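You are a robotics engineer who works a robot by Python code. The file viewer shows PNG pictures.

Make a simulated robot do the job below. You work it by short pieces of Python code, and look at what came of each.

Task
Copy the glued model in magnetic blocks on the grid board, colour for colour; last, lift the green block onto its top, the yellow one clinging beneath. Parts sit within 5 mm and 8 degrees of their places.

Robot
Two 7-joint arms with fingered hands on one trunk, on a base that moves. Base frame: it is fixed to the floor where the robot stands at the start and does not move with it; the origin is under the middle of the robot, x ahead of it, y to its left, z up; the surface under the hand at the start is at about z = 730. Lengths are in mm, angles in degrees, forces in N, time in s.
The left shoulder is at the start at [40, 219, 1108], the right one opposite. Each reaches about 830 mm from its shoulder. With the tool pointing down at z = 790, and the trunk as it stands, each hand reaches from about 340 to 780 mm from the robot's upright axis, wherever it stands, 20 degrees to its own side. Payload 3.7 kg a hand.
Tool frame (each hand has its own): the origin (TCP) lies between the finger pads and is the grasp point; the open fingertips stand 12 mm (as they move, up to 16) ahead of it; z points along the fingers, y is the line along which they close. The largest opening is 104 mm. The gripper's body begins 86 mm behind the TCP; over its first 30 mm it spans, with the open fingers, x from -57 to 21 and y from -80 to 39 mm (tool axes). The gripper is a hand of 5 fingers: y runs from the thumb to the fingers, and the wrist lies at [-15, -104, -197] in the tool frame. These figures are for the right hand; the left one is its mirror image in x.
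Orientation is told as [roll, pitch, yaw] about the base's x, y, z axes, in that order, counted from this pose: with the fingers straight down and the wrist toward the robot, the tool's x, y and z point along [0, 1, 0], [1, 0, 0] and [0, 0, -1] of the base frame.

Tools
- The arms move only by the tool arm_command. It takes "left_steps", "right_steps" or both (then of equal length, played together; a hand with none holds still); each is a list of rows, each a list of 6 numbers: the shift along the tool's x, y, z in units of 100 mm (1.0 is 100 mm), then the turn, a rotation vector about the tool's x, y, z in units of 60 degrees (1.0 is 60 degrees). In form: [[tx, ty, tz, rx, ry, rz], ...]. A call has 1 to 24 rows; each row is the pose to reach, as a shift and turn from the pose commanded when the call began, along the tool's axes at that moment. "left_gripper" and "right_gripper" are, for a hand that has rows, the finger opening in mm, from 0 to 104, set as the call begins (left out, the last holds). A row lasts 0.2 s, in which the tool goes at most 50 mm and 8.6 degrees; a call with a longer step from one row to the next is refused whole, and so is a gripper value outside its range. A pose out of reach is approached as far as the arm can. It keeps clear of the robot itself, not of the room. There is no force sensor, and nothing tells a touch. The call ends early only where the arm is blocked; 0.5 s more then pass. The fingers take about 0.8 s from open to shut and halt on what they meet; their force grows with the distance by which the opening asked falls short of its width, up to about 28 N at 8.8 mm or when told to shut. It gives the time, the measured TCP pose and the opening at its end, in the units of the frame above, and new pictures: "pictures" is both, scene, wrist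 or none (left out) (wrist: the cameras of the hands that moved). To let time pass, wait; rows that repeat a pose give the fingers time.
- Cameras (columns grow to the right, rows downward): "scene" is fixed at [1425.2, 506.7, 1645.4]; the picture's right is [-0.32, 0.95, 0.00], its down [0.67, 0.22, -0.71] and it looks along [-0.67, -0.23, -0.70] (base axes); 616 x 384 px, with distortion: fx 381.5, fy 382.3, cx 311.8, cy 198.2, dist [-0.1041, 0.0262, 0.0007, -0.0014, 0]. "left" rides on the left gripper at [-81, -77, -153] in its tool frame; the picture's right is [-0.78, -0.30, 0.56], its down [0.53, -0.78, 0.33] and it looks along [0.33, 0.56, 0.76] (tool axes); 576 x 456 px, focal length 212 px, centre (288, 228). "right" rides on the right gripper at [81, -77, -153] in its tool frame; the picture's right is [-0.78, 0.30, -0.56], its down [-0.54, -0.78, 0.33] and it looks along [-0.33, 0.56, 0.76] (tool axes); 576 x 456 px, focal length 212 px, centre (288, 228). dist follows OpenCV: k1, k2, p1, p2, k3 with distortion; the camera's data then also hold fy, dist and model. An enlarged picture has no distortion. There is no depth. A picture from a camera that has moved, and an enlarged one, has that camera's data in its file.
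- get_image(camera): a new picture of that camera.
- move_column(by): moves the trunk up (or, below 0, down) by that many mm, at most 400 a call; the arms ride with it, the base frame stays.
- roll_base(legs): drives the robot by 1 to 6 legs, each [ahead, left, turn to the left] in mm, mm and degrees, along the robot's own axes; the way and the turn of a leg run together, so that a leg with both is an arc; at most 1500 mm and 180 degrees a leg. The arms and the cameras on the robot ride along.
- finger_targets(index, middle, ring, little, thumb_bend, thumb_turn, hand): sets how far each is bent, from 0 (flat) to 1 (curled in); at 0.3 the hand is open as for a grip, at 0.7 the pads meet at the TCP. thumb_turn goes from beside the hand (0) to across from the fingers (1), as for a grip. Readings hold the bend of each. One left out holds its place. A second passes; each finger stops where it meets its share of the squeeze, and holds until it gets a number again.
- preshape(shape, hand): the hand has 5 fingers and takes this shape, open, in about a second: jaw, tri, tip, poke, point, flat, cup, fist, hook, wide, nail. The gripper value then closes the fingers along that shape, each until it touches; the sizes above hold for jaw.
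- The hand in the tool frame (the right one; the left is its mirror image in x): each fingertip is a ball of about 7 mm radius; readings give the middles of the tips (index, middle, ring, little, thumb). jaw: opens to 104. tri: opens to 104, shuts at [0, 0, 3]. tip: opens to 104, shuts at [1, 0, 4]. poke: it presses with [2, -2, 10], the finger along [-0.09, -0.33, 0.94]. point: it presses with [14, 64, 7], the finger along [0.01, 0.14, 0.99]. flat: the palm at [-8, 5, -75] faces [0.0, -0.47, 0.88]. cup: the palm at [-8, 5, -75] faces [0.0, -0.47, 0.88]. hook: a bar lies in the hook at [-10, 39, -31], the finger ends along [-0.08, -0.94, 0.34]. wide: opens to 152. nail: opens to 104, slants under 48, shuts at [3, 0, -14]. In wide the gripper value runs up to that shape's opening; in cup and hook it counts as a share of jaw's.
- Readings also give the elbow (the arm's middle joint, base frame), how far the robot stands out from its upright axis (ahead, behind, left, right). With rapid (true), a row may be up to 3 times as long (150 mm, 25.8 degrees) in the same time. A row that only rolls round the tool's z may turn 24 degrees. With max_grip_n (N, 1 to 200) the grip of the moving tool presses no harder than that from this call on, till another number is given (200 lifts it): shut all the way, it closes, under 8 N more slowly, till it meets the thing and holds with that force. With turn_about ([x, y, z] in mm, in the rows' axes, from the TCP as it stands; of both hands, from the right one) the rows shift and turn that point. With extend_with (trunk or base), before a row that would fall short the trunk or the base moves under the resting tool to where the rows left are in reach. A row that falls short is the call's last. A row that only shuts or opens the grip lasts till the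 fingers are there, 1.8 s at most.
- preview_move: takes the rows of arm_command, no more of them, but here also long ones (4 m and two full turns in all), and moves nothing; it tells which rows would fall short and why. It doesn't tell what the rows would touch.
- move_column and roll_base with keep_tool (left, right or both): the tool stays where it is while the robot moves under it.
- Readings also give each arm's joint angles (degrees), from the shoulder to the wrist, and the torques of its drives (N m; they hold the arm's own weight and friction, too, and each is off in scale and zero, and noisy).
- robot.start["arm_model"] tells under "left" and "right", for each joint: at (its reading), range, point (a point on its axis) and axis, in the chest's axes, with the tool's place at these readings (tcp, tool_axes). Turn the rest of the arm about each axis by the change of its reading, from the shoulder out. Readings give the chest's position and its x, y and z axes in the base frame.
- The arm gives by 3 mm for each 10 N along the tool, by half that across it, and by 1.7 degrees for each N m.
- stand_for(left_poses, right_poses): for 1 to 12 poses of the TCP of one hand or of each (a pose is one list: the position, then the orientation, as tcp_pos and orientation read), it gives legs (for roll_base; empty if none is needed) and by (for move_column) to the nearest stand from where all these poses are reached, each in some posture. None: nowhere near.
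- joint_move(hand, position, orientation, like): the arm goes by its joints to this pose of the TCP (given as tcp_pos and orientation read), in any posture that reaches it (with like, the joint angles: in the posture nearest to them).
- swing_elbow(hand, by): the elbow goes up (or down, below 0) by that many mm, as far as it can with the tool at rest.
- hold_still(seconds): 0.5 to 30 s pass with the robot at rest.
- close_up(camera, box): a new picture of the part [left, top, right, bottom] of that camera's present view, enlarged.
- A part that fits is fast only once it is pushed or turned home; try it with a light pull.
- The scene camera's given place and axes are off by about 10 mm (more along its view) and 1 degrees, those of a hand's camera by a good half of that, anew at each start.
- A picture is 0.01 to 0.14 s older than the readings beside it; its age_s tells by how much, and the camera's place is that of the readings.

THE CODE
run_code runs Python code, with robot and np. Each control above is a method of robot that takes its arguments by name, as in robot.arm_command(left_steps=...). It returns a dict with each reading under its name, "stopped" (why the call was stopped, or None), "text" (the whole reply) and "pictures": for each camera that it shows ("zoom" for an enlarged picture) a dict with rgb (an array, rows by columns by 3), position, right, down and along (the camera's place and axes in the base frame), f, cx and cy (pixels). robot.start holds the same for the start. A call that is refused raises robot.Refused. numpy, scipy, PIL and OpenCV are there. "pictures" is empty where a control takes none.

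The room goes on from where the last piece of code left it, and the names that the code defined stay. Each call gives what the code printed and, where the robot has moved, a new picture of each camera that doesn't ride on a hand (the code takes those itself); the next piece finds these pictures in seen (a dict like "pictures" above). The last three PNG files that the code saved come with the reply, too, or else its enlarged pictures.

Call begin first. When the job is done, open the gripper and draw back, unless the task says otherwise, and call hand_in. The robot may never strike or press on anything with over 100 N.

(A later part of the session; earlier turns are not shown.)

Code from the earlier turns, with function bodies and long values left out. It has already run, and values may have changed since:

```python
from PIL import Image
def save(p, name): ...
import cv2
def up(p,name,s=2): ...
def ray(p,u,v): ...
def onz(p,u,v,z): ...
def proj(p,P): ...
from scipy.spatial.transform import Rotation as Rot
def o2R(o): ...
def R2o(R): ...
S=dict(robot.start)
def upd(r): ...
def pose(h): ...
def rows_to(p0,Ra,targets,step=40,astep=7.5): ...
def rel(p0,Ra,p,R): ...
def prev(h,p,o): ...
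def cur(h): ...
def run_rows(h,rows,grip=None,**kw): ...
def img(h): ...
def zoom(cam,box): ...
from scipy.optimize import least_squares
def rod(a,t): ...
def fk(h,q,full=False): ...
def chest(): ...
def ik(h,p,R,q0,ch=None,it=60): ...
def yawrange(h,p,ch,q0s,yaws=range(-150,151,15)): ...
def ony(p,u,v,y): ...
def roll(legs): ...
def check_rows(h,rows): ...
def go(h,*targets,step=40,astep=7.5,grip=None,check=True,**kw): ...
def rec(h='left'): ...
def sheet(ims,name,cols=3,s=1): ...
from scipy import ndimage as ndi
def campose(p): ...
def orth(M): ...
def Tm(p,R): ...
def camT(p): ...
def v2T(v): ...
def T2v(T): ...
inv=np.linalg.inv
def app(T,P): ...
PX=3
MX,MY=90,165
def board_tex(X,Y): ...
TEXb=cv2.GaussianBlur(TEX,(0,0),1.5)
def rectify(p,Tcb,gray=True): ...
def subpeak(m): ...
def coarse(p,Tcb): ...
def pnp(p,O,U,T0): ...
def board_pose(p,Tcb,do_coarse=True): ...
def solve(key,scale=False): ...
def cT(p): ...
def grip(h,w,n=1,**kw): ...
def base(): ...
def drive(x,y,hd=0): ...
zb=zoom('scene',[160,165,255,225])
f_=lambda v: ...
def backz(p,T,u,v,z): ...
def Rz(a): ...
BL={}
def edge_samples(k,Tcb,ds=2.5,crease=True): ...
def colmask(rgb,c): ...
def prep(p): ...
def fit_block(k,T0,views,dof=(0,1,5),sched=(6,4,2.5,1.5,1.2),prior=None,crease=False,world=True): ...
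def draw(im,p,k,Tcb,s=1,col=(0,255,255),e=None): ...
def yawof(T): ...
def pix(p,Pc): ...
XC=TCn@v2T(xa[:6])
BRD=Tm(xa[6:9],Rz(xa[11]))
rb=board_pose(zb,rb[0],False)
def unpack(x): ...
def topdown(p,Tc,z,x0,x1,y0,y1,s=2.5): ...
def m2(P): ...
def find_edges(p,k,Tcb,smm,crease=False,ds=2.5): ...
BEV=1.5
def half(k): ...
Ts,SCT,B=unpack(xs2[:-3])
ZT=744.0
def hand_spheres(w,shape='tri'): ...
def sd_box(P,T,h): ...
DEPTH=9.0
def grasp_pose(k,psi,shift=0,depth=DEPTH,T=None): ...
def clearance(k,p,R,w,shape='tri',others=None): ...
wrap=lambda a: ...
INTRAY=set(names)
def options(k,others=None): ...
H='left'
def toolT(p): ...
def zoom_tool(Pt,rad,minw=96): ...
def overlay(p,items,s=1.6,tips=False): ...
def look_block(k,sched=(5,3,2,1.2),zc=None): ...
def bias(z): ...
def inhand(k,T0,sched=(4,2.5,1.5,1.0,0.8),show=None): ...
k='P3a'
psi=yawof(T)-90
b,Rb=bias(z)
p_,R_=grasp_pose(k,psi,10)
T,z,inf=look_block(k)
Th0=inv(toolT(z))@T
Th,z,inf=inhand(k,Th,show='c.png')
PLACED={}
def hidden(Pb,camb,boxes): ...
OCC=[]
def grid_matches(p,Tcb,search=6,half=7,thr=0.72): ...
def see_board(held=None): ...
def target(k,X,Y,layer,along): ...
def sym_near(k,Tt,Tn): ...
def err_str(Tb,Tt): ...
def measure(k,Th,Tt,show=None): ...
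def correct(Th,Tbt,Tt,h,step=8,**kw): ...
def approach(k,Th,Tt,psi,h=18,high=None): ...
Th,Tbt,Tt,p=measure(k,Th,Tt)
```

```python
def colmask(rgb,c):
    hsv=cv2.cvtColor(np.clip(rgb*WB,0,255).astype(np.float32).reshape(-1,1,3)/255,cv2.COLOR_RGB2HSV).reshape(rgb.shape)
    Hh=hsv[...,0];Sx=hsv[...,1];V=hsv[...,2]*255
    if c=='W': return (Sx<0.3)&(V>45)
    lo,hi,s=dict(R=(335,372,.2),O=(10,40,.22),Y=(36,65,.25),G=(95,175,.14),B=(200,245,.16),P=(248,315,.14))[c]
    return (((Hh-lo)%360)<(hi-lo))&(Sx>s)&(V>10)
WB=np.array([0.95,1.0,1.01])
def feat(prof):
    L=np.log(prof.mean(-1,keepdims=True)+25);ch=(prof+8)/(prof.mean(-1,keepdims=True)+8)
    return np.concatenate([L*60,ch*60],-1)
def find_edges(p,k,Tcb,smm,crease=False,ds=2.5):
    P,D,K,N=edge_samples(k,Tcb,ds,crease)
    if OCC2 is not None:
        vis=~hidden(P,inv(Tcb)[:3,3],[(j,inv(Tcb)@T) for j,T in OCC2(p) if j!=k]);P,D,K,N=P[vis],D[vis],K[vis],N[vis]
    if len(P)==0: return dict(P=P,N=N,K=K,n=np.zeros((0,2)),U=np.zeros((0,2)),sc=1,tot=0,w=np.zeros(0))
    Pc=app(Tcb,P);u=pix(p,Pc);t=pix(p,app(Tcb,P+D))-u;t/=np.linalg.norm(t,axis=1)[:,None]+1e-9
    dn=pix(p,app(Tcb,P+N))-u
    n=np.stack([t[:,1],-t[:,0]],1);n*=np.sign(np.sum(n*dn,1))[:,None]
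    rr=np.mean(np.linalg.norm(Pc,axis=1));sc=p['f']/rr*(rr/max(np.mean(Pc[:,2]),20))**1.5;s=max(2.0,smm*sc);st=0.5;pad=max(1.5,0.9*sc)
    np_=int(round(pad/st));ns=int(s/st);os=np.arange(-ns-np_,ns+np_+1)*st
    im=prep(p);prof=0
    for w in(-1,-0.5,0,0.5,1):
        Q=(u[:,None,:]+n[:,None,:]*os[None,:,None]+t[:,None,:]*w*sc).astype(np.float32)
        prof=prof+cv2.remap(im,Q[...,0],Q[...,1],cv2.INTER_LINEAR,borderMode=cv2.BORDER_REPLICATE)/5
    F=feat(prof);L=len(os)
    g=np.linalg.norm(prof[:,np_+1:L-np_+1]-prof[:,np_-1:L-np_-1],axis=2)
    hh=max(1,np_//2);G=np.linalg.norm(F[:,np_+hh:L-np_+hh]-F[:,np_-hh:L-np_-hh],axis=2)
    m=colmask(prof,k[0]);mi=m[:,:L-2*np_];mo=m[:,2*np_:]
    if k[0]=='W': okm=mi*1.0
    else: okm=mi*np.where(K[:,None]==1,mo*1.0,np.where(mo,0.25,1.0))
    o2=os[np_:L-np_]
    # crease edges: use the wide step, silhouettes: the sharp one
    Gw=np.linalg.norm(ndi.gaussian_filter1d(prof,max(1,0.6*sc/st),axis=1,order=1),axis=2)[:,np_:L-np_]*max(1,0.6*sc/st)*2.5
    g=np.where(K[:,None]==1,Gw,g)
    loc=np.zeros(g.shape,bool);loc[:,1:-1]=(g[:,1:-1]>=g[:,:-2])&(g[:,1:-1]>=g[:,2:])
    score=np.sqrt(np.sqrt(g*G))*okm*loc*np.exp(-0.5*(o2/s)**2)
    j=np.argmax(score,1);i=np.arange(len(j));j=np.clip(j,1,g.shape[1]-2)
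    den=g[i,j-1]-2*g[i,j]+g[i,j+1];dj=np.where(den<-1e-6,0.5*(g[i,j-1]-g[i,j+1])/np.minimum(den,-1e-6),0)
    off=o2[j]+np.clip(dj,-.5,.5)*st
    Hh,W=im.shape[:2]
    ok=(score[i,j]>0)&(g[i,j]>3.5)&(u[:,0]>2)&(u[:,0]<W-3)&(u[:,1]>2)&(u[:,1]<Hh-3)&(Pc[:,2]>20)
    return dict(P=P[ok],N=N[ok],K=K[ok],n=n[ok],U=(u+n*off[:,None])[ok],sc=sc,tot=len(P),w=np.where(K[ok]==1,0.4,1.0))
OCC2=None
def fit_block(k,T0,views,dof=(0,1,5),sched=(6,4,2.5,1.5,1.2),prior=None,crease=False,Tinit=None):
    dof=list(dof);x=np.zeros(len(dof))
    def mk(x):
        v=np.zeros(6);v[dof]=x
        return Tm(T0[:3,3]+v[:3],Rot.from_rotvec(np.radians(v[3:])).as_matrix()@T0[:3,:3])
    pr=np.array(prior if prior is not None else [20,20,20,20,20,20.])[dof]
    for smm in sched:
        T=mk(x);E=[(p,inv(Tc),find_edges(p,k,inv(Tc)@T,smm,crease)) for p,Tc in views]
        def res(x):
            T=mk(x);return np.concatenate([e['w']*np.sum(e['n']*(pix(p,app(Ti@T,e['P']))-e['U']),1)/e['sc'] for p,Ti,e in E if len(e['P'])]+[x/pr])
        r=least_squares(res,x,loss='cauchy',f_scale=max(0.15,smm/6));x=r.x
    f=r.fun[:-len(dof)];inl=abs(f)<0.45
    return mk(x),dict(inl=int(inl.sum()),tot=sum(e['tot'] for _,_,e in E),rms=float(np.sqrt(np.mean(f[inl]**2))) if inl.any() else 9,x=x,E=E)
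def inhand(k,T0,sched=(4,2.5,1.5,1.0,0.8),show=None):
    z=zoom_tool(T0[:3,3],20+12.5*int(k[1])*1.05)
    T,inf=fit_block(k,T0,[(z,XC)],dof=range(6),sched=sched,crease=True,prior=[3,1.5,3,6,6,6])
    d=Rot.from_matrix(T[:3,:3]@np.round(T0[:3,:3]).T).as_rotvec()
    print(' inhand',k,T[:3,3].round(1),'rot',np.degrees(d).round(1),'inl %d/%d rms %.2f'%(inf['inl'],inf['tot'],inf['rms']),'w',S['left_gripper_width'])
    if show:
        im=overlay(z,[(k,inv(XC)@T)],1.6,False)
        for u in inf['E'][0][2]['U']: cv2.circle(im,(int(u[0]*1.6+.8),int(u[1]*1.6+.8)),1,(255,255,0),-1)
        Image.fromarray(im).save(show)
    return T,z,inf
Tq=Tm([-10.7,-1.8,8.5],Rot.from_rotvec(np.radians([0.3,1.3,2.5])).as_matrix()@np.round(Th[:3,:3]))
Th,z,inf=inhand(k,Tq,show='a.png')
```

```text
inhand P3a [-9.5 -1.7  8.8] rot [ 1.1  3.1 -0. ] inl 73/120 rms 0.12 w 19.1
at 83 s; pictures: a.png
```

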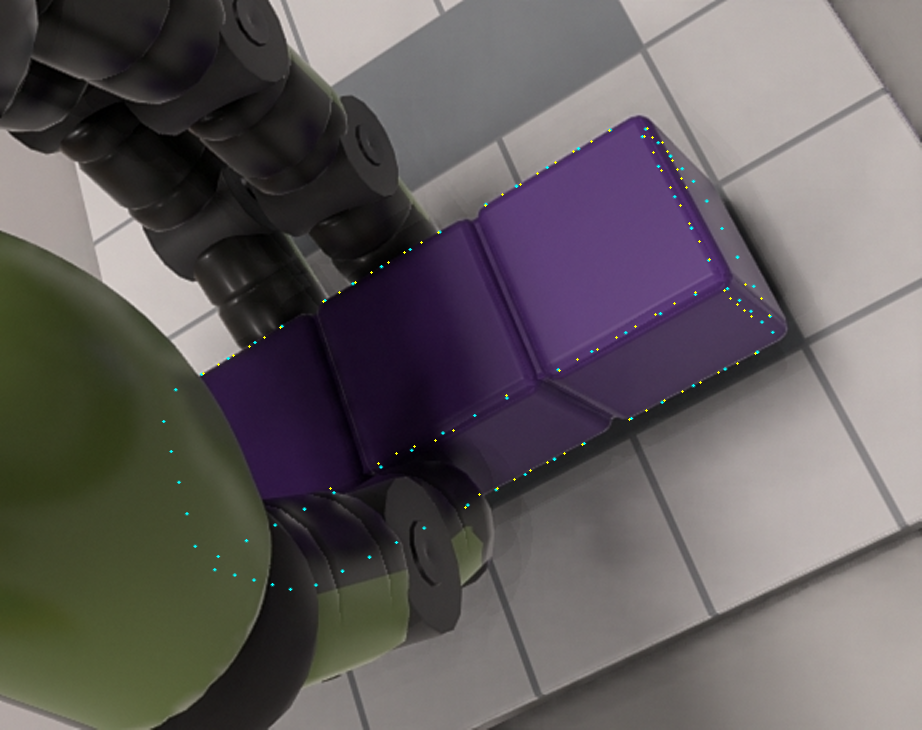

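```python
def edge_samples(k,Tcb,ds=2.5,crease=True):
    """K: 0 silhouette, 1 crease, 2 groove, 3 silhouette of a grazing face"""
    hf=half(k);h=hf-BEV;cam=inv(Tcb)[:3,3];P=[];D=[];K=[];N=[];n_=int(k[1]);I=np.eye(3)
    tt=np.linspace(-9,9,int(18/ds)+1)
    for a in range(3):
        b,c=[i for i in range(3) if i!=a]
        for sb in(-1,1):
            for sc in(-1,1):
                vb=sb*cam[b]>hf[b];vc=sc*cam[c]>hf[c]
                if not(vb or vc): continue
                e=np.zeros(3);e[b]=sb*h[b];e[c]=sc*h[c];d=I[a]
                if vb and vc:
                    if not crease: continue
                    n=(I[b]*sb+I[c]*sc)/np.sqrt(2);kind=1
                else:
                    n=np.cross(d,e-cam);n/=np.linalg.norm(n);n*=np.sign(n@(I[c]*sc if vb else I[b]*sb))
                    v=(cam-e)/np.linalg.norm(cam-e);kind=0 if abs(v[b if vb else c])>0.42 else 3
                cs=(np.arange(n_)-(n_-1)/2)*25 if a==0 else [0]
                for cc in cs:
                    for t in tt: P.append(e+d*(cc+t)+n*BEV);D.append(d);K.append(kind);N.append(n)
    if crease:
        for gx_ in (np.arange(n_-1)-(n_-2)/2)*25:
            sx=np.sign(cam[0]-gx_)
            for b,a in((1,2),(2,1)):
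                for sb in(-1,1):
                    if sb*cam[b]<hf[b]+15: continue
                    e=np.zeros(3);e[0]=gx_+sx*(BEV+0.1);e[b]=sb*h[b];d=I[a]
                    n=np.cross(d,e-cam);n/=np.linalg.norm(n);n*=np.sign(-sx*n[0])
                    for t in tt: P.append(e+d*t+n*(BEV+0.15));D.append(d);K.append(2);N.append(n)
    return np.array(P),np.array(D),np.array(K),np.array(N)
def find_edges(p,k,Tcb,smm,crease=False,ds=2.5):
    P,D,K,N=edge_samples(k,Tcb,ds,crease)
    if OCC2 is not None:
        vis=~hidden(P,inv(Tcb)[:3,3],[(j,inv(Tcb)@T) for j,T in OCC2(p) if j!=k]);P,D,K,N=P[vis],D[vis],K[vis],N[vis]
    if len(P)==0: return dict(P=P,N=N,K=K,n=np.zeros((0,2)),U=np.zeros((0,2)),sc=1,tot=0,w=np.zeros(0))
    Pc=app(Tcb,P);u=pix(p,Pc);t=pix(p,app(Tcb,P+D))-u;t/=np.linalg.norm(t,axis=1)[:,None]+1e-9
    dn=pix(p,app(Tcb,P+N))-u
    n=np.stack([t[:,1],-t[:,0]],1);n*=np.sign(np.sum(n*dn,1))[:,None]
    rr=np.mean(np.linalg.norm(Pc,axis=1));sc=p['f']/rr*(rr/max(np.mean(Pc[:,2]),20))**1.5;s=max(2.0,smm*sc);st=0.5;pad=max(1.5,0.9*sc)
    np_=int(round(pad/st));ns=int(s/st);os=np.arange(-ns-np_,ns+np_+1)*st
    im=prep(p);prof=0
    for w in(-1,-0.5,0,0.5,1):
        Q=(u[:,None,:]+n[:,None,:]*os[None,:,None]+t[:,None,:]*w*sc).astype(np.float32)
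        prof=prof+cv2.remap(im,Q[...,0],Q[...,1],cv2.INTER_LINEAR,borderMode=cv2.BORDER_REPLICATE)/5
    F=feat(prof);L=len(os);Kc=K[:,None]
    g=np.linalg.norm(prof[:,np_+1:L-np_+1]-prof[:,np_-1:L-np_-1],axis=2)
    hh=max(1,np_//2);G=np.linalg.norm(F[:,np_+hh:L-np_+hh]-F[:,np_-hh:L-np_-hh],axis=2)
    m=colmask(prof,k[0]);mi=m[:,:L-2*np_];mo=m[:,2*np_:]
    if k[0]=='W': okm=mi*1.0
    else:
        okm=mi*np.where((Kc==1)|(Kc==2),mo*1.0,np.where(mo,0.25,1.0))
        neutral=colmask(prof,'W')[:,:L-2*np_]
        okm=np.where(Kc==3,np.maximum(mi,neutral*0.9)*np.where(mo,0.25,1.0),okm)
    o2=os[np_:L-np_];sg=max(1,0.6*sc/st)
    Gw=np.linalg.norm(ndi.gaussian_filter1d(prof,sg,axis=1,order=1),axis=2)[:,np_:L-np_]*sg*2.5
    sg2=max(1.2,0.22*sc/st);Rg=ndi.gaussian_filter1d(prof.mean(2),sg2,axis=1,order=2)[:,np_:L-np_]*sg2**2*5
    g=np.where(Kc==1,Gw,np.where(Kc==2,np.maximum(Rg,0),g));G=np.where((Kc==2)|(Kc==1),g,G)
    loc=np.zeros(g.shape,bool);loc[:,1:-1]=(g[:,1:-1]>=g[:,:-2])&(g[:,1:-1]>=g[:,2:])
    score=np.sqrt(np.sqrt(g*G))*okm*loc*np.exp(-0.5*(o2/s)**2)
    j=np.argmax(score,1);i=np.arange(len(j));j=np.clip(j,1,g.shape[1]-2)
    den=g[i,j-1]-2*g[i,j]+g[i,j+1];dj=np.where(den<-1e-6,0.5*(g[i,j-1]-g[i,j+1])/np.minimum(den,-1e-6),0)
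    off=o2[j]+np.clip(dj,-.5,.5)*st
    Hh,W=im.shape[:2]
    ok=(score[i,j]>0)&(g[i,j]>3.5)&(u[:,0]>2)&(u[:,0]<W-3)&(u[:,1]>2)&(u[:,1]<Hh-3)&(Pc[:,2]>20)
    return dict(P=P[ok],N=N[ok],K=K[ok],n=n[ok],U=(u+n*off[:,None])[ok],sc=sc,tot=len(P),w=np.array([1,0.3,0.7,1.0])[K[ok]])
Th,z,inf=inhand(k,Tq,show='a.png')
Th,z,inf=inhand(k,Th,sched=(2.5,1.5,1,.8))
```

```text
inhand P3a [-10.9  -1.8   8.5] rot [0.6 0.5 1.3] inl 104/152 rms 0.12 w 19.1
 inhand P3a [-10.9  -1.8   8.5] rot [0.5 0.5 1.3] inl 100/152 rms 0.12 w 19.1
at 83 s; pictures: a.png
```

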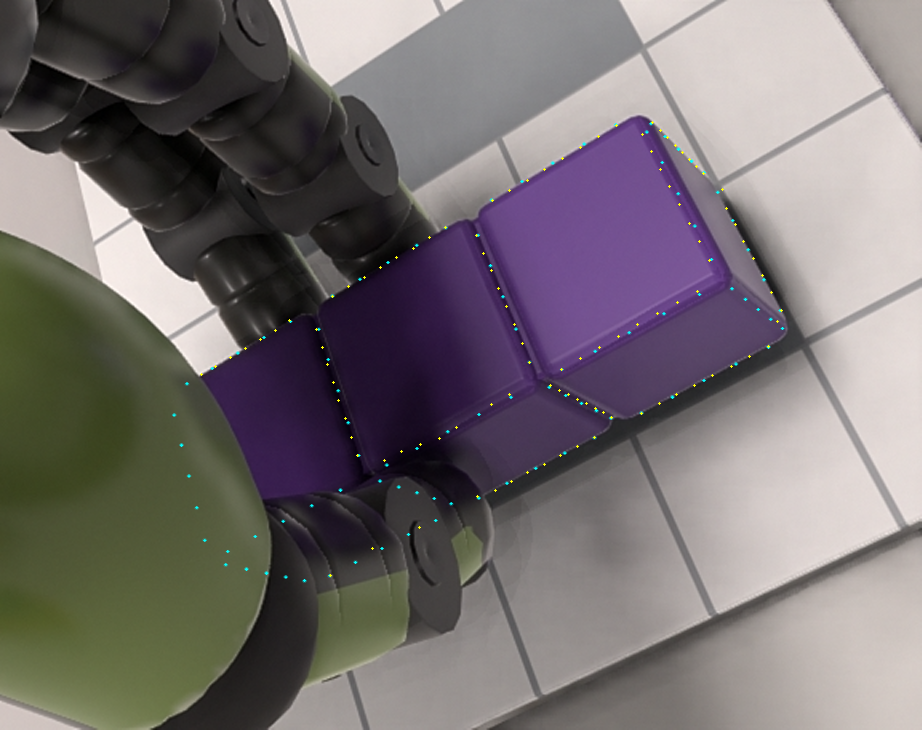

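```python
Th,Tbt,Tt,p=measure(k,Th,Tt)
correct(Th,Tbt,Tt,2.5)
Th,Tbt,Tt,p=measure(k,Th,Tt)
correct(Th,Tbt,Tt,-0.3)
Th,Tbt,Tt,p=measure(k,Th,Tt,'a.png')
```

```text
inhand P3a [-10.9  -1.8   8.5] rot [0.5 0.5 1.3] inl 100/152 rms 0.13 w 19.1
 board n 25 rms 0.15 world [ 614.22 -150.45  732.73   -0.02   -0.     -1.71]
 held vs target dxyz [-0.5  1.1  5.6] rot [-0.2  1.7 -0.7]
 inhand P3a [-11.   -1.8   8.7] rot [0.5 0.4 1.1] inl 100/152 rms 0.12 w 19.1
 board n 25 rms 0.08 world [ 614.08 -150.7   733.02   -0.     -0.01   -1.79]
 held vs target dxyz [-0.6  0.1  2.2] rot [-0.2  0.5  0.2]
 inhand P3a [-10.7  -1.8   8.4] rot [ 0.5 -1.1  1.7] inl 100/152 rms 0.12 w 19.1
 board n 25 rms 0.08 world [ 614.48 -151.14  733.31   -0.1    -0.01   -1.73]
 held vs target dxyz [-0.   0.3  0.4] rot [ 0.2  1.3 -0.9]
at 85 s; pictures: scene, a.png
```

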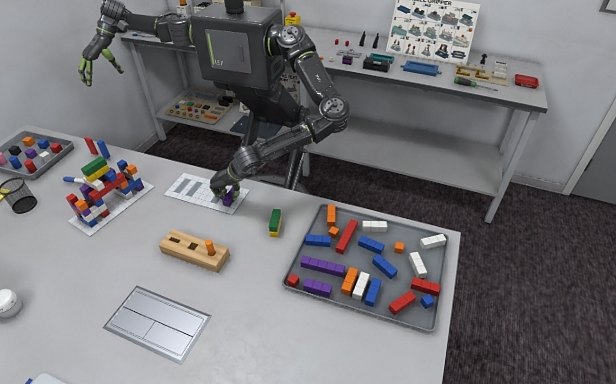

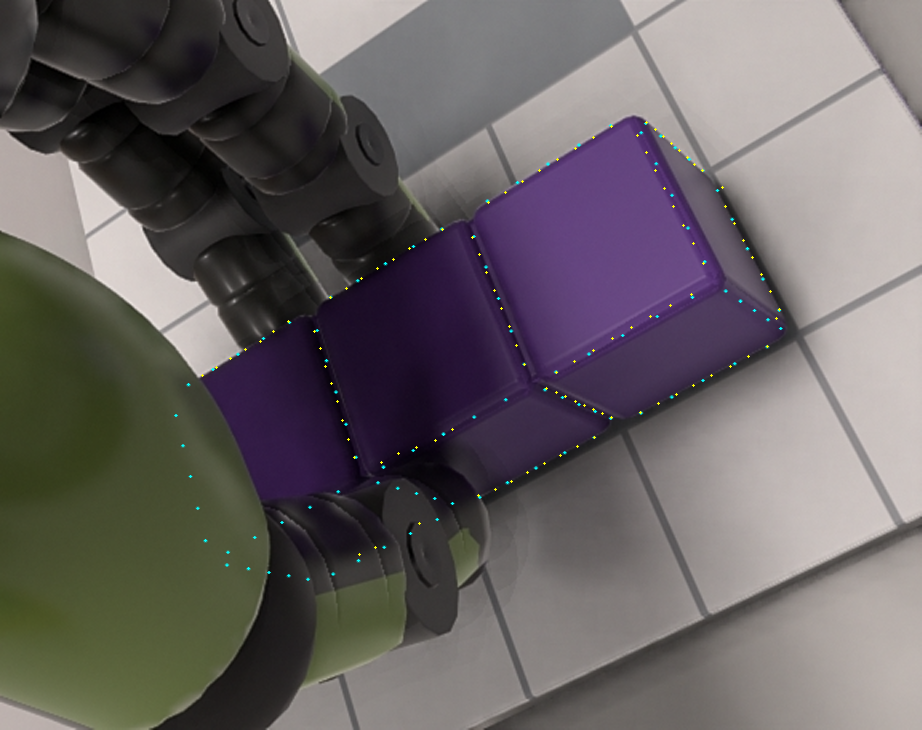

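```python
def check_placed(keys,show=None,ref=None):
    """fit x,y,yaw of placed blocks in the board frame from the left camera"""
    global OCC2
    Tcb,p=see_board();out={};ims_=[]
    for j in keys:
        Pt=app(XC@Tcb,PLACED[j][:3,3]);z=zoom_tool(Pt,20+12.5*int(j[1])*1.05)
        OCC2=lambda p_:[(a,Tcb@T) for a,T in PLACED.items()]
        try: T,inf=fit_block(j,PLACED[j],[(z,inv(Tcb))],dof=(0,1,5),sched=(3,2,1.2,.8),crease=True,prior=[5]*6)
        finally: OCC2=None
        print(' placed',j,err_str(T,sym_near(j,GOAL[j],T)),'inl %d/%d rms %.2f'%(inf['inl'],inf['tot'],inf['rms']))
        out[j]=T;ims_.append(overlay(z,[(j,Tcb@T)],1.6 if len(keys)==1 else 1))
    if show: sheet(ims_,show,min(3,len(ims_)))
    return out
GOAL={}
def release(k,Tt,w=31,up_=45):
    grip(H,w,3);print(' open',S['left_gripper_width'],np.array(S['left_fingertips'])[[0,1,4]].tolist())
    p0,R=cur(H);go(H,(p0+[0,0,20],R),step=7);go(H,(p0+[0,0,up_],R),step=20)
    PLACED[k]=Tt.copy();GOAL[k]=Tt.copy();INTRAY.discard(k)
release(k,Tt)
PLACED.update(check_placed([k],'a.png'))
```

```text
open 30.3 [[-9.4, 23.2, 3.8], [8.6, 22.6, 3.7], [-0.3, -23.8, 2.9]]
 board n 28 rms 0.06 world [ 613.39 -150.89  733.98   -0.07    0.07   -1.75]
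 placed P3a dxyz [-0.3  0.   0. ] rot [ 0.   0.  -0.5] inl 110/152 rms 0.16
at 88 s; pictures: scene, a.png
```

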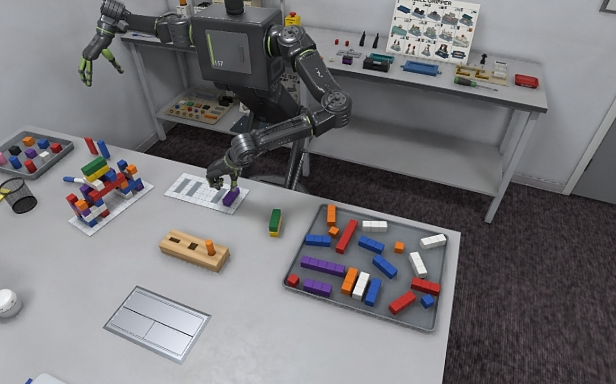

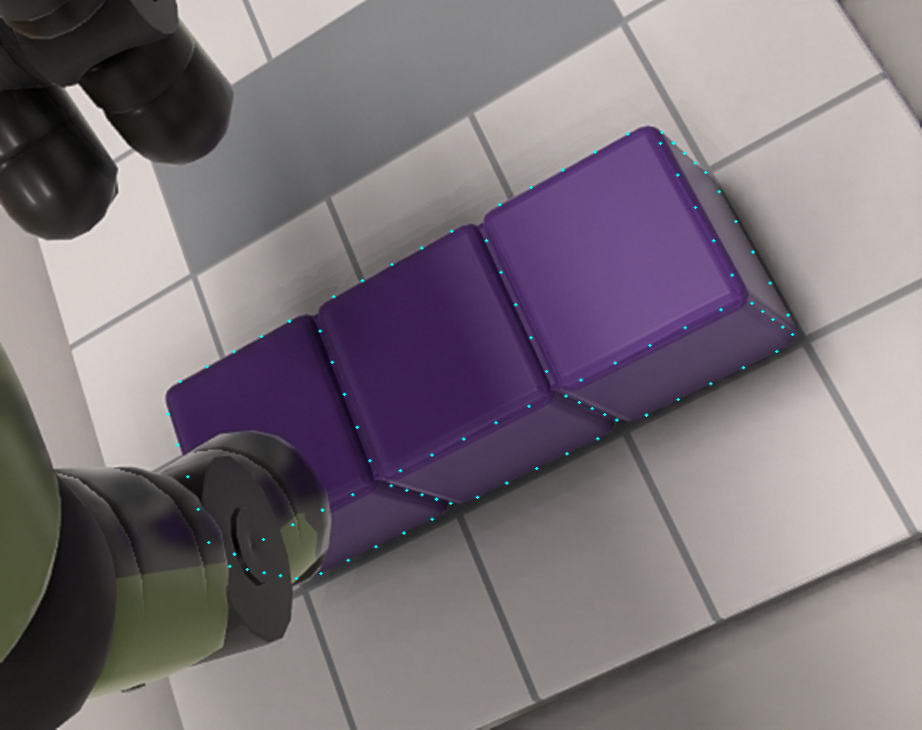

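```python
ZTR=950
def travel(psi=-45):
    p0,R=cur(H);b=base()
    if p0[2]<ZTR-5: go(H,([p0[0],p0[1],ZTR],R),step=35)
    go(H,([b[0]+450,b[1]+230,ZTR],[0,0,psi]))
def to_pick(k,psi,w=35,shift=0,depth=DEPTH,stand=None):
    c=BL[k][:3,3]
    if stand is None: stand=(np.clip(c[0]-490,150,280),c[1]-(200 if psi<15 else 300 if psi<60 else 380))
    travel();b=base()
    if np.hypot(b[0]-stand[0],b[1]-stand[1])>25: drive(*stand)
    grip(H,w,2)
    p_,R_=grasp_pose(k,psi,shift,depth)
    go(H,([p_[0],p_[1],900],R_));go(H,(p_+[0,0,45],R_),step=30)
def near_psi(k,psi):
    th=yawof(BL[k]);return psi+((th-psi+45)%90-45)
def do_pick(k,psi,w=35,shift=0,depth=DEPTH,shape='tri',force=8,zc=None,yoff=1.0,lift=45):
    for h,st in((22,15),(0,8)):
        T,z,inf=look_block(k,zc=zc)
        if inf['inl']<0.35*inf['tot'] or np.linalg.norm((T-BL[k])[:2,3])>5: 
            Image.fromarray(overlay(z,[(k,inv(cT(z))@T)],1.6,True)).save('a.png');raise RuntimeError('doubtful fit')
        BL[k]=T;b,_=bias(z);psi=near_psi(k,psi);p_,R_=grasp_pose(k,psi,shift,depth);p_=p_+R_[:,1]*yoff
        if h==0: print(' clearance',clearance(k,p_,R_,w,shape))
        go(H,(p_-b+[0,0,h],R_),step=st)
    T,z,inf=look_block(k,sched=(3,2,1.2),zc=zc);Th0=inv(toolT(z))@T;print(' before closing',Th0[:3,3].round(1))
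    im1=overlay(z,[(k,inv(cT(z))@T)],1,True)
    if abs(Th0[1,3]+yoff)>2.5 or abs(Th0[0,3]+shift)>3:
        Image.fromarray(im1).save('a.png');raise RuntimeError('off centre')
    grip(H,0,1,max_grip_n=force)
    go(H,(cur(H)[0]+[0,0,15],R_),step=5);go(H,(cur(H)[0]+[0,0,lift-15],R_),step=12)
    Th,z,inf=inhand(k,Th0);Th,z,inf=inhand(k,Th,sched=(2,1.2,.8))
    sheet([im1,overlay(z,[(k,inv(XC)@Th)],1)],'a.png',2,1.4)
    return Th
k='W3c'
to_pick(k,-62);Th=do_pick(k,-62)
```

```text
look W3c [700.14 585.6  744.  ] 28.5 inl 127/152 rms 0.14 free dz [-0.2  0.1  0.4  0. ] tool-cmd [-0.13 -0.14 -0.14] [-2.1  2.9  4.4]
 look W3c [701.03 585.75 744.  ] 28.4 inl 114/152 rms 0.16 free dz [-0.5  0.3  1.   0.1] tool-cmd [-0.03 -0.19 -0.16] [-0.9  2.1  3.6]
 clearance (14.8, 'B3c')
 look W3c [700.5  584.29 744.  ] 28.6 inl 118/152 rms 0.15 free dz [-0.3  0.1  0.6 -0. ] tool-cmd [-0.04 -0.04  0.02] [-1.9  1.3  1.8]
 before closing [ 0.1 -0.2  5.4]
 inhand W3c [-0.2 -1.4  4.7] rot [0.4 0.3 0.8] inl 94/152 rms 0.11 w 19.9
 inhand W3c [-0.3 -1.5  4.6] rot [0.5 0.3 0.7] inl 94/152 rms 0.11 w 19.9
at 104 s; pictures: scene, a.png
```

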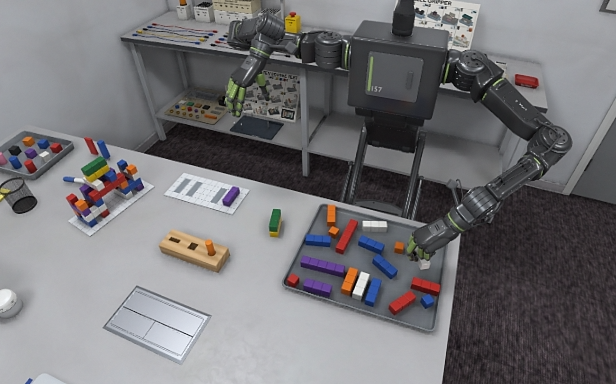

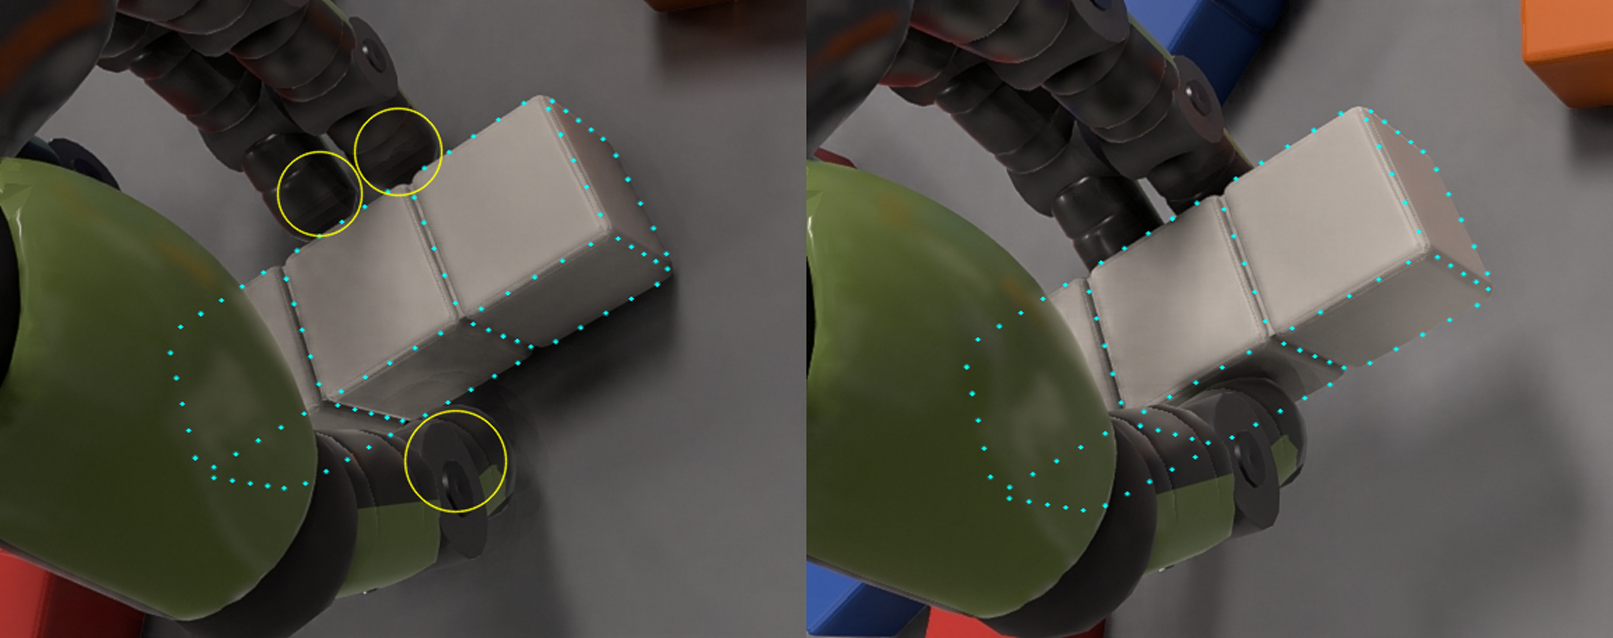

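```python
STAND=(180,-170)
def to_place(k,Th,Tt,psi,h=18,stand=STAND):
    travel();b=base()
    if np.hypot(b[0]-stand[0],b[1]-stand[1])>25: drive(*stand)
    approach(k,Th,Tt,psi,h)
def line_up(k,Th,Tt,h,tol=0.7,atol=0.9,n=3):
    for i in range(n):
        Th,Tbt,Tt,p=measure(k,Th,Tt);Tb=Tbt@Th
        e=Tb[:3,3]-Tt[:3,3]-[0,0,h];a=np.degrees(Rot.from_matrix(Tb[:3,:3]@Tt[:3,:3].T).magnitude())
        if np.linalg.norm(e[:2])<tol and abs(e[2])<1.2 and a<atol: break
        if np.linalg.norm(e[:2])>8 or a>10: raise RuntimeError('large error')
        if i==n-1: break
        correct(Th,Tbt,Tt,h)
    return Th,Tbt,Tt
Tt=target(k,0,50,0,'X')
to_place(k,Th,Tt,-90,h=30)
Th,Tbt,Tt,p=measure(k,Th,Tt);correct(Th,Tbt,Tt,12)
Th,Tbt,Tt,p=measure(k,Th,Tt,'a.png');correct(Th,Tbt,Tt,3)
Th,Tbt,Tt=line_up(k,Th,Tt,3)
Th,z,inf=inhand(k,Th,sched=(1.5,1,.8),show='b.png')
z=zoom('scene',[185,160,265,220]);up(z,'c.png',1.5)
```

```text
inhand W3c [-0.  -1.6  4.8] rot [0.5 0.6 1.5] inl 104/152 rms 0.10 w 19.4
 board n 17 rms 0.08 world [ 613.13 -149.89  732.02    0.01    0.01   -1.66]
 held vs target dxyz [ 0.4  0.7 30.4] rot [-0.1 -0.3 -0.8]
 inhand W3c [-0.  -1.6  4.7] rot [0.5 0.6 1.4] inl 100/152 rms 0.10 w 19.4
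 board n 14 rms 0.06 world [ 613.05 -149.84  733.28   -0.04    0.01   -1.7 ]
 held vs target dxyz [-1.  -0.7 12.4] rot [-0.1 -0.2 -0.2]
 inhand W3c [-0.1 -1.6  5. ] rot [0.  0.4 1.5] inl 97/152 rms 0.09 w 19.4
 board n 14 rms 0.06 world [ 612.95 -151.54  733.98   -0.02    0.03   -1.73]
 held vs target dxyz [-0.1 -0.4  2. ] rot [-0.4  0.2  0.1]
 inhand W3c [-0.1 -1.7  5. ] rot [-0.1  0.4  1.5] inl 96/152 rms 0.10 w 19.4
at 117 s; pictures: scene, a.png, b.png, c.png
```

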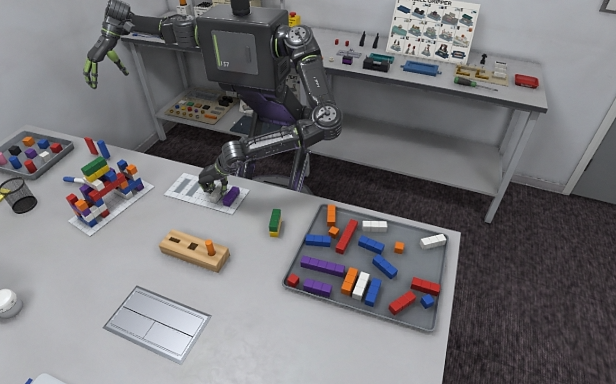

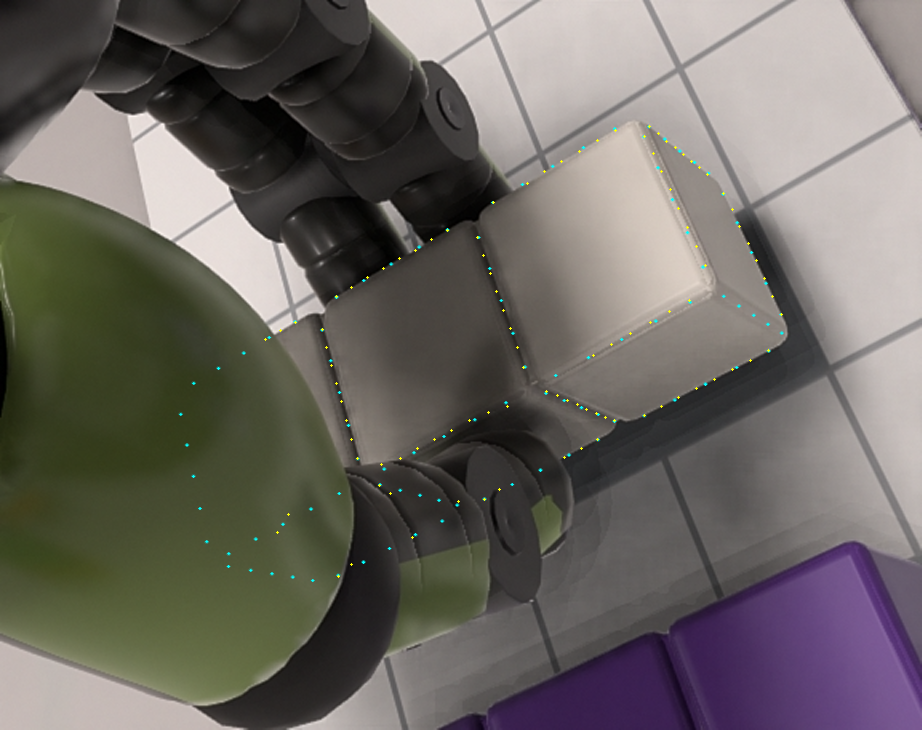

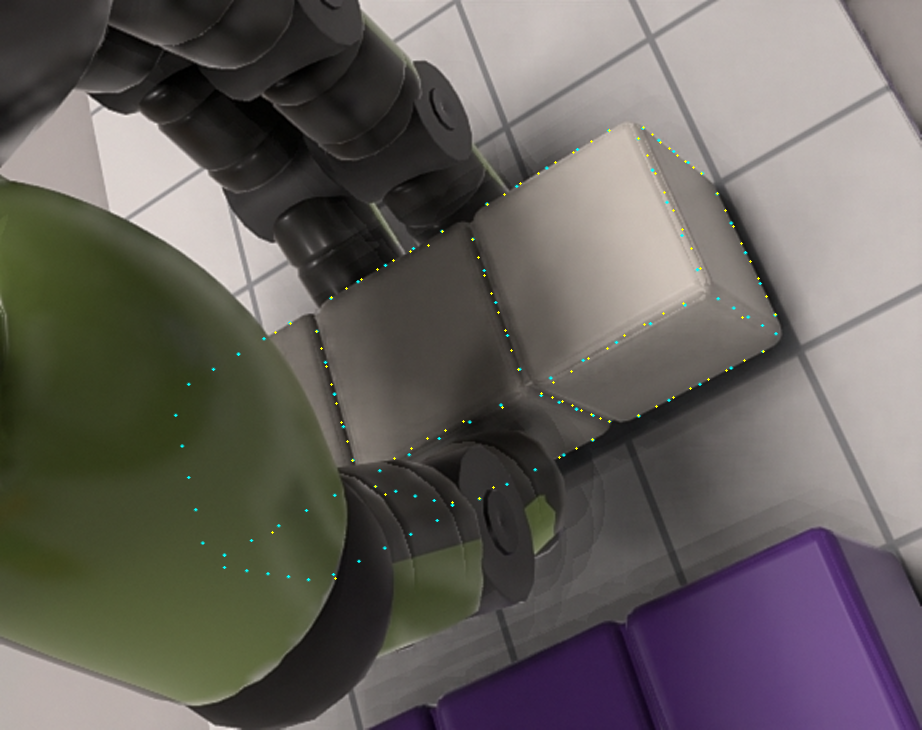

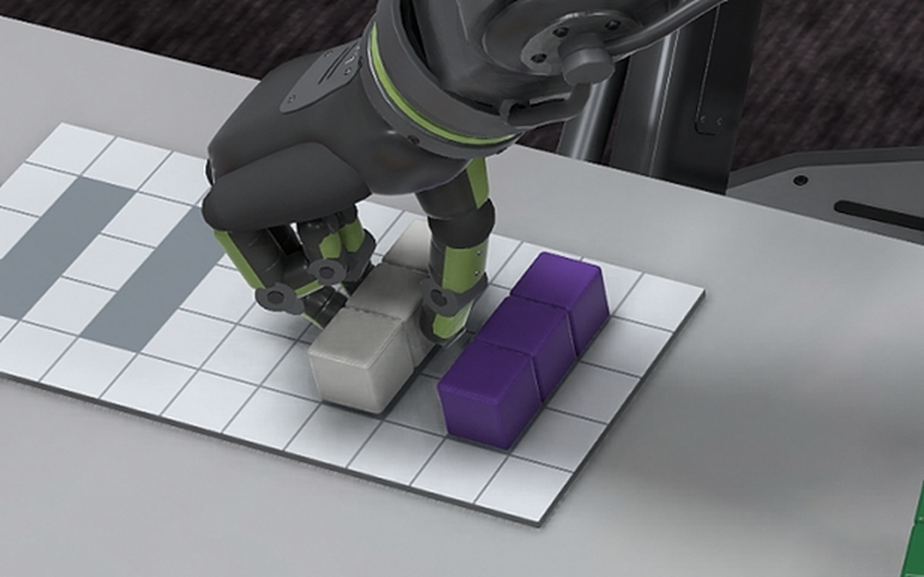

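```python
def set_down(k,Th,Tbt,Tt,h=-0.2,w=30):
    correct(Th,Tbt,Tt,h)
    Th,Tbt,Tt,p=measure(k,Th,Tt);e=(Tbt@Th)[:3,3]-Tt[:3,3]
    if e[2]>0.9 or np.linalg.norm(e[:2])>1.0:
        correct(Th,Tbt,Tt,h);Th,Tbt,Tt,p=measure(k,Th,Tt);e=(Tbt@Th)[:3,3]-Tt[:3,3]
    if e[2]>1.5 or np.linalg.norm(e[:2])>2: raise RuntimeError('not seated')
    release(k,Tt,w)
set_down(k,Th,Tbt,Tt)
PLACED.update(check_placed([k,'P3a'],'b.png'))
k='R3b'
to_pick(k,52);Th=do_pick(k,52,depth=8)
```

```text
inhand W3c [-0.3 -1.7  4.9] rot [-1.1  0.2 -1.5] inl 94/152 rms 0.10 w 20.3
 board n 15 rms 0.06 world [ 613.12 -149.87  733.29    0.03    0.05   -1.76]
 held vs target dxyz [ 0.2 -0.3  1.2] rot [-0.9  0.4  3.1]
 inhand W3c [-0.1 -1.6  4.4] rot [-1.6 -0.2 -2. ] inl 96/152 rms 0.09 w 21.2
 board n 15 rms 0.19 world [ 614.83 -150.58  734.08   -0.13    0.03   -1.77]
 held vs target dxyz [-0.1  1.2  2.1] rot [-0.7  0.5  0.7]
Traceback (most recent call last):
  File "code31", line 9, in <module>
    set_down(k,Th,Tbt,Tt)
    ~~~~~~~~^^^^^^^^^^^^^
  File "code31", line 7, in set_down
    if e[2]>1.5 or np.linalg.norm(e[:2])>2: raise RuntimeError('not seated')
                                            ^^^^^^^^^^^^^^^^^^^^^^^^^^^^^^^^
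RuntimeError: not seated
at 118 s; pictures: scene, 238_zoom.png, 242_zoom.png
```

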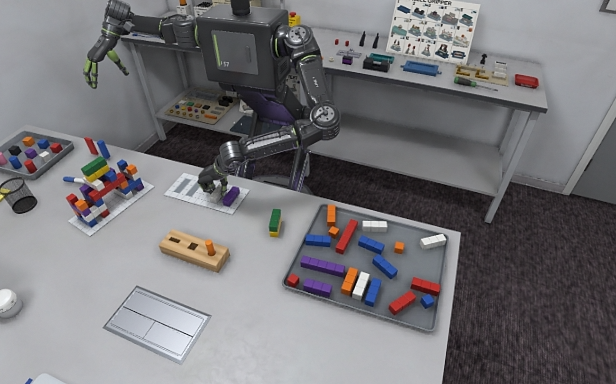

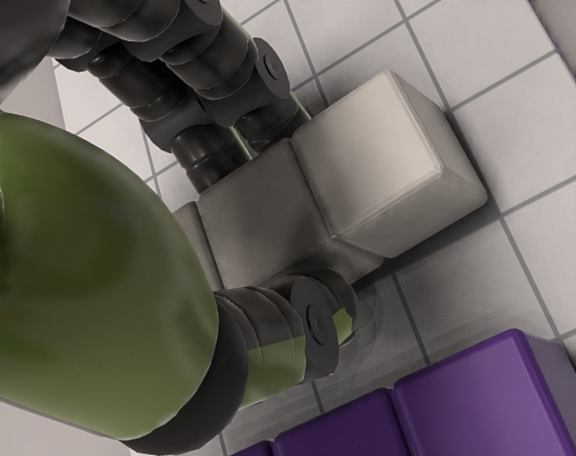

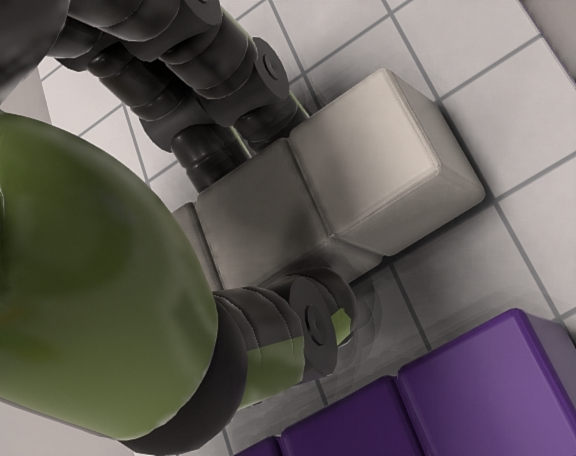

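```python
Th,Tbt,Tt,p=measure(k,Th,Tt)
Tcb=inv(Tbt@XC)
z=zoom_tool(Th[:3,3],60)
T,inf=fit_block(k,Tt,[(z,inv(Tcb))],dof=(0,1,5),sched=(3,2,1.2,.8),crease=True,prior=[5]*6)
print('resting fit',err_str(T,Tt),inf['inl'],inf['rms'],'in tool',(inv(Tbt)@T)[:3,3])
def scene_board(box=(160,150,265,225)):
    zs=dict(zoom('scene',box));OCC[:]=list(PLACED.items())
    return zs
zs=zoom('scene',[190,170,254,210]);zs=dict(zs)
Tsb=inv(SCT)@BRD
OCC[:]=list(PLACED.items())+[(k,Tt)]
O,U=grid_matches(zb,inv(SCT)@BRD,3);print(len(O),np.abs(pix(zb,app(Tsb,O))-U).max(0))
TSB,e=pnp(zb,rb[1],rb[2],Tsb);print(e,T2v(inv(Tsb)@TSB))
T2,inf=fit_block(k,T,[(z,inv(Tcb)),(zs,inv(TSB))],dof=range(6),sched=(3,2,1.2,.8),crease=True,prior=[5]*6)
print('two-view fit',err_str(T2,Tt),inf['inl'],inf['rms'])
T3,inf=fit_block('P3a',PLACED['P3a'],[(zs,inv(TSB))],dof=(0,1,5),sched=(3,2,1.2,.8),crease=True,prior=[5]*6)
print('purple by scene',err_str(T3,GOAL['P3a']),inf['inl'],inf['rms'])
Image.fromarray(overlay(zs,[(k,TSB@T2),('P3a',TSB@T3)],2)).save('a.png')
print(S['left_fingertips'],S['left_joint torques'])
```

```text
inhand W3c [-0.1 -1.6  4.5] rot [-1.5 -0.2 -2. ] inl 94/152 rms 0.09 w 21.2
 board n 15 rms 0.19 world [ 614.83 -150.59  734.07   -0.13    0.03   -1.77]
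 held vs target dxyz [-0.1  1.2  2. ] rot [-0.6  0.5  0.8]
resting fit dxyz [0.4 0.2 0. ] rot [0.  0.  0.5] 87 0.16541538012430929 in tool [ 0.39 -0.55  6.5 ]
21 [0.36 0.14]
0.044782631166063805 [ 1.17  1.03  1.41  0.02 -0.01  0.04]
two-view fit dxyz [0.1 0.7 1.2] rot [-0.4  0.9  0.3] 193 0.12731853830628728
purple by scene dxyz [-1.3  0.1  0. ] rot [ 0.   0.  -0.4] 123 0.1312391791485268
[[-7.5, 15.6, 3.8], [8.6, 17.4, 2.3], [25.3, -4.3, -64.8], [36.9, -6.1, -71.8], [-1.1, -19.4, 4.2]] [12.55, -0.08, 4.52, 1.24, 0.34, 0.38, -0.21]
at 118 s; pictures: a.png
```

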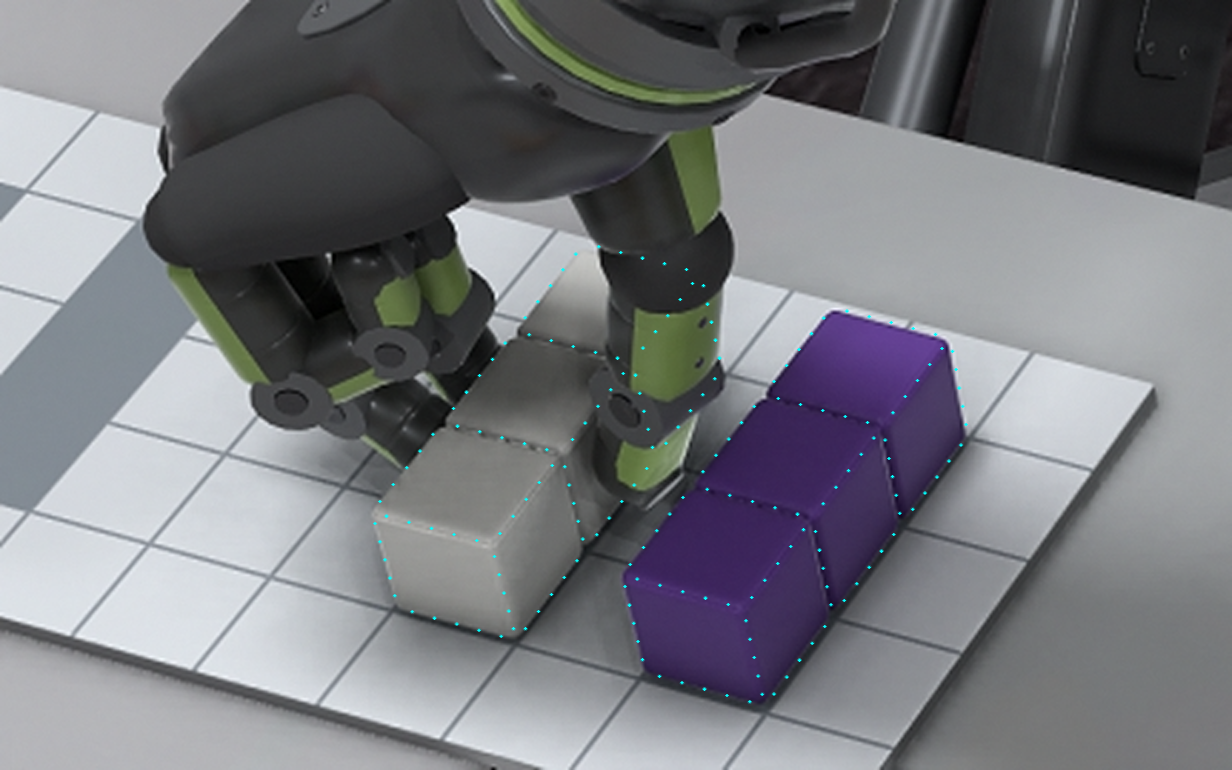

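```python
release(k,Tt,30)
PLACED.update(check_placed([k,'P3a'],'b.png'))
# depth bias of the free fit, on resting blocks
Tcb,p=see_board()
for j in (k,'P3a'):
    z=zoom_tool(app(XC@Tcb,PLACED[j][:3,3]),60)
    T,inf=fit_block(j,PLACED[j],[(z,inv(Tcb))],dof=range(6),sched=(2,1.2,.8),crease=True,prior=[5]*6);print(j,err_str(T,GOAL[j]))
    e=inf['E'][0][2];T=PLACED[j];r_=np.sum(e['n']*(e['U']-pix(z,app(Tcb@T,e['P']))),1)/e['sc']
    print([ (kk,int((e['K']==kk).sum()),np.median(r_[e['K']==kk]).round(2)) for kk in range(4) if (e['K']==kk).any()])
```

```text
open 29.6 [[-9.0, 21.9, 3.9], [8.9, 21.5, 3.6], [0.5, -23.4, 2.9]]
 board n 14 rms 0.16 world [ 613.54 -150.93  733.9    -0.02   -0.     -1.83]
 placed W3c dxyz [0.4 0.8 0. ] rot [0.  0.  0.3] inl 127/152 rms 0.15
 placed P3a dxyz [-0.3  0.1  0. ] rot [ 0.   0.  -0.6] inl 119/136 rms 0.15
 board n 14 rms 0.16 world [ 613.54 -150.94  733.88   -0.02   -0.01   -1.83]
W3c dxyz [0.1 1.3 1.5] rot [-1.2  0.6  0.1]
[(0, 30, np.float64(-0.03)), (1, 28, np.float64(0.47)), (2, 29, np.float64(0.37)), (3, 37, np.float64(0.01))]
P3a dxyz [-0.9  0.3  1.3] rot [-0.7  2.5 -0.8]
[(0, 32, np.float64(-0.05)), (1, 32, np.float64(0.41)), (2, 16, np.float64(0.36)), (3, 48, np.float64(-0.0))]
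at 122 s; pictures: scene, b.png
```

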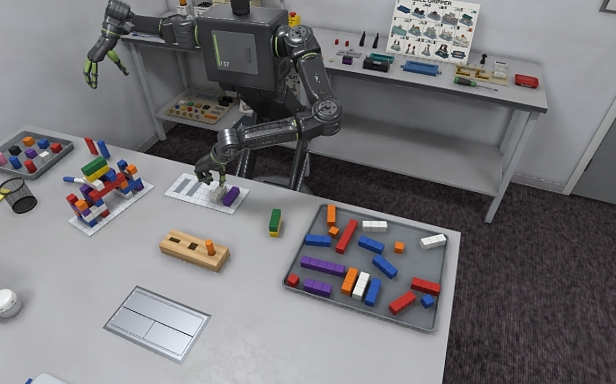

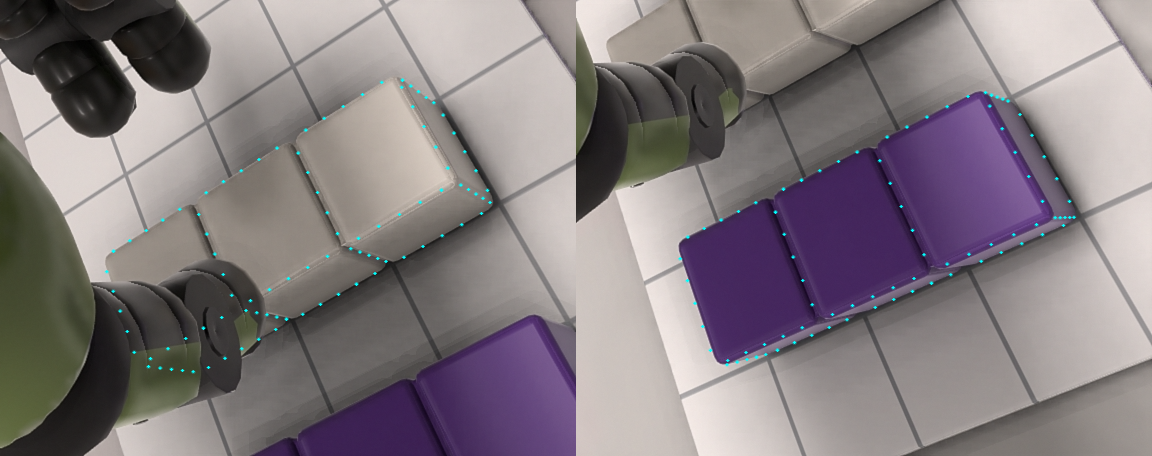

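```python
_es=edge_samples
GOFF=0.35;COFF=0.0
def edge_samples(k,Tcb,ds=2.5,crease=True):
    P,D,K,N=_es(k,Tcb,ds,crease)
    return P+N*((K==2)*GOFF+(K==1)*COFF)[:,None],D,K,N
zz={j:zoom_tool(app(XC@Tcb,PLACED[j][:3,3]),60) for j in PLACED}
for GOFF,COFF in((0,0),(0.35,0),(0.35,0.3),(0.5,0.0)):
  for j in zz:
    z=zz[j]
    T,inf=fit_block(j,PLACED[j],[(z,inv(Tcb))],dof=range(6),sched=(2,1.2,.8),crease=True,prior=[5]*6);print(GOFF,COFF,j,err_str(T,GOAL[j]),inf['inl'],round(inf['rms'],3))
GOFF=0.35;COFF=0.0
O,U=grid_matches(p,Tcb,2);print(np.c_[O[:,:2],pix(p,app(Tcb,O))-U])
Image.fromarray(np.clip(rectify(p,Tcb,False),0,255).astype(np.uint8)).save('a.png')
```

```text
0 0 P3a dxyz [-0.9  0.3  1.3] rot [-0.7  2.5 -0.8] 126 0.097
0 0 W3c dxyz [0.1 1.3 1.5] rot [-1.2  0.6  0.1] 121 0.115
0.35 0 P3a dxyz [-0.9  0.2  1. ] rot [-0.6  1.6 -0.7] 123 0.103
0.35 0 W3c dxyz [ 0.3  0.7 -0.1] rot [-0.3  0.5  0.2] 122 0.107
0.35 0.3 P3a dxyz [-0.3  0.  -0.3] rot [-0.1  0.7 -0.6] 118 0.066
0.35 0.3 W3c dxyz [ 0.3  0.7 -0.2] rot [-0.2  0.5  0.1] 121 0.104
0.5 0.0 P3a dxyz [-1.   0.2  0.9] rot [-0.5  1.1 -0.7] 121 0.113
0.5 0.0 W3c dxyz [ 0.4  0.6 -0.4] rot [-0.1  0.3  0.2] 118 0.114
[[ -37.5  -112.5     0.02   -0.09]
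 [ -37.5   -87.5     0.1     0.05]
 [ -37.5   -62.5     0.02   -0.06]
 [ -37.5   -37.5     0.05   -0.  ]
 [ -37.5   -12.5    -0.06   -0.04]
 [ -37.5    12.5    -0.02    0.01]
 [ -12.5  -112.5    -0.02   -0.03]
 [ -12.5   -87.5     0.07    0.11]
 [ -12.5   -62.5    -0.     -0.06]
 [ -12.5   -37.5     0.06    0.07]
 [ -12.5   -12.5    -0.02   -0.07]
 [  12.5  -112.5     0.05   -0.1 ]
 [  12.5   -87.5    -0.5     0.6 ]
 [  37.5    12.5     0.04   -0.03]]
at 122 s; pictures: a.png
```

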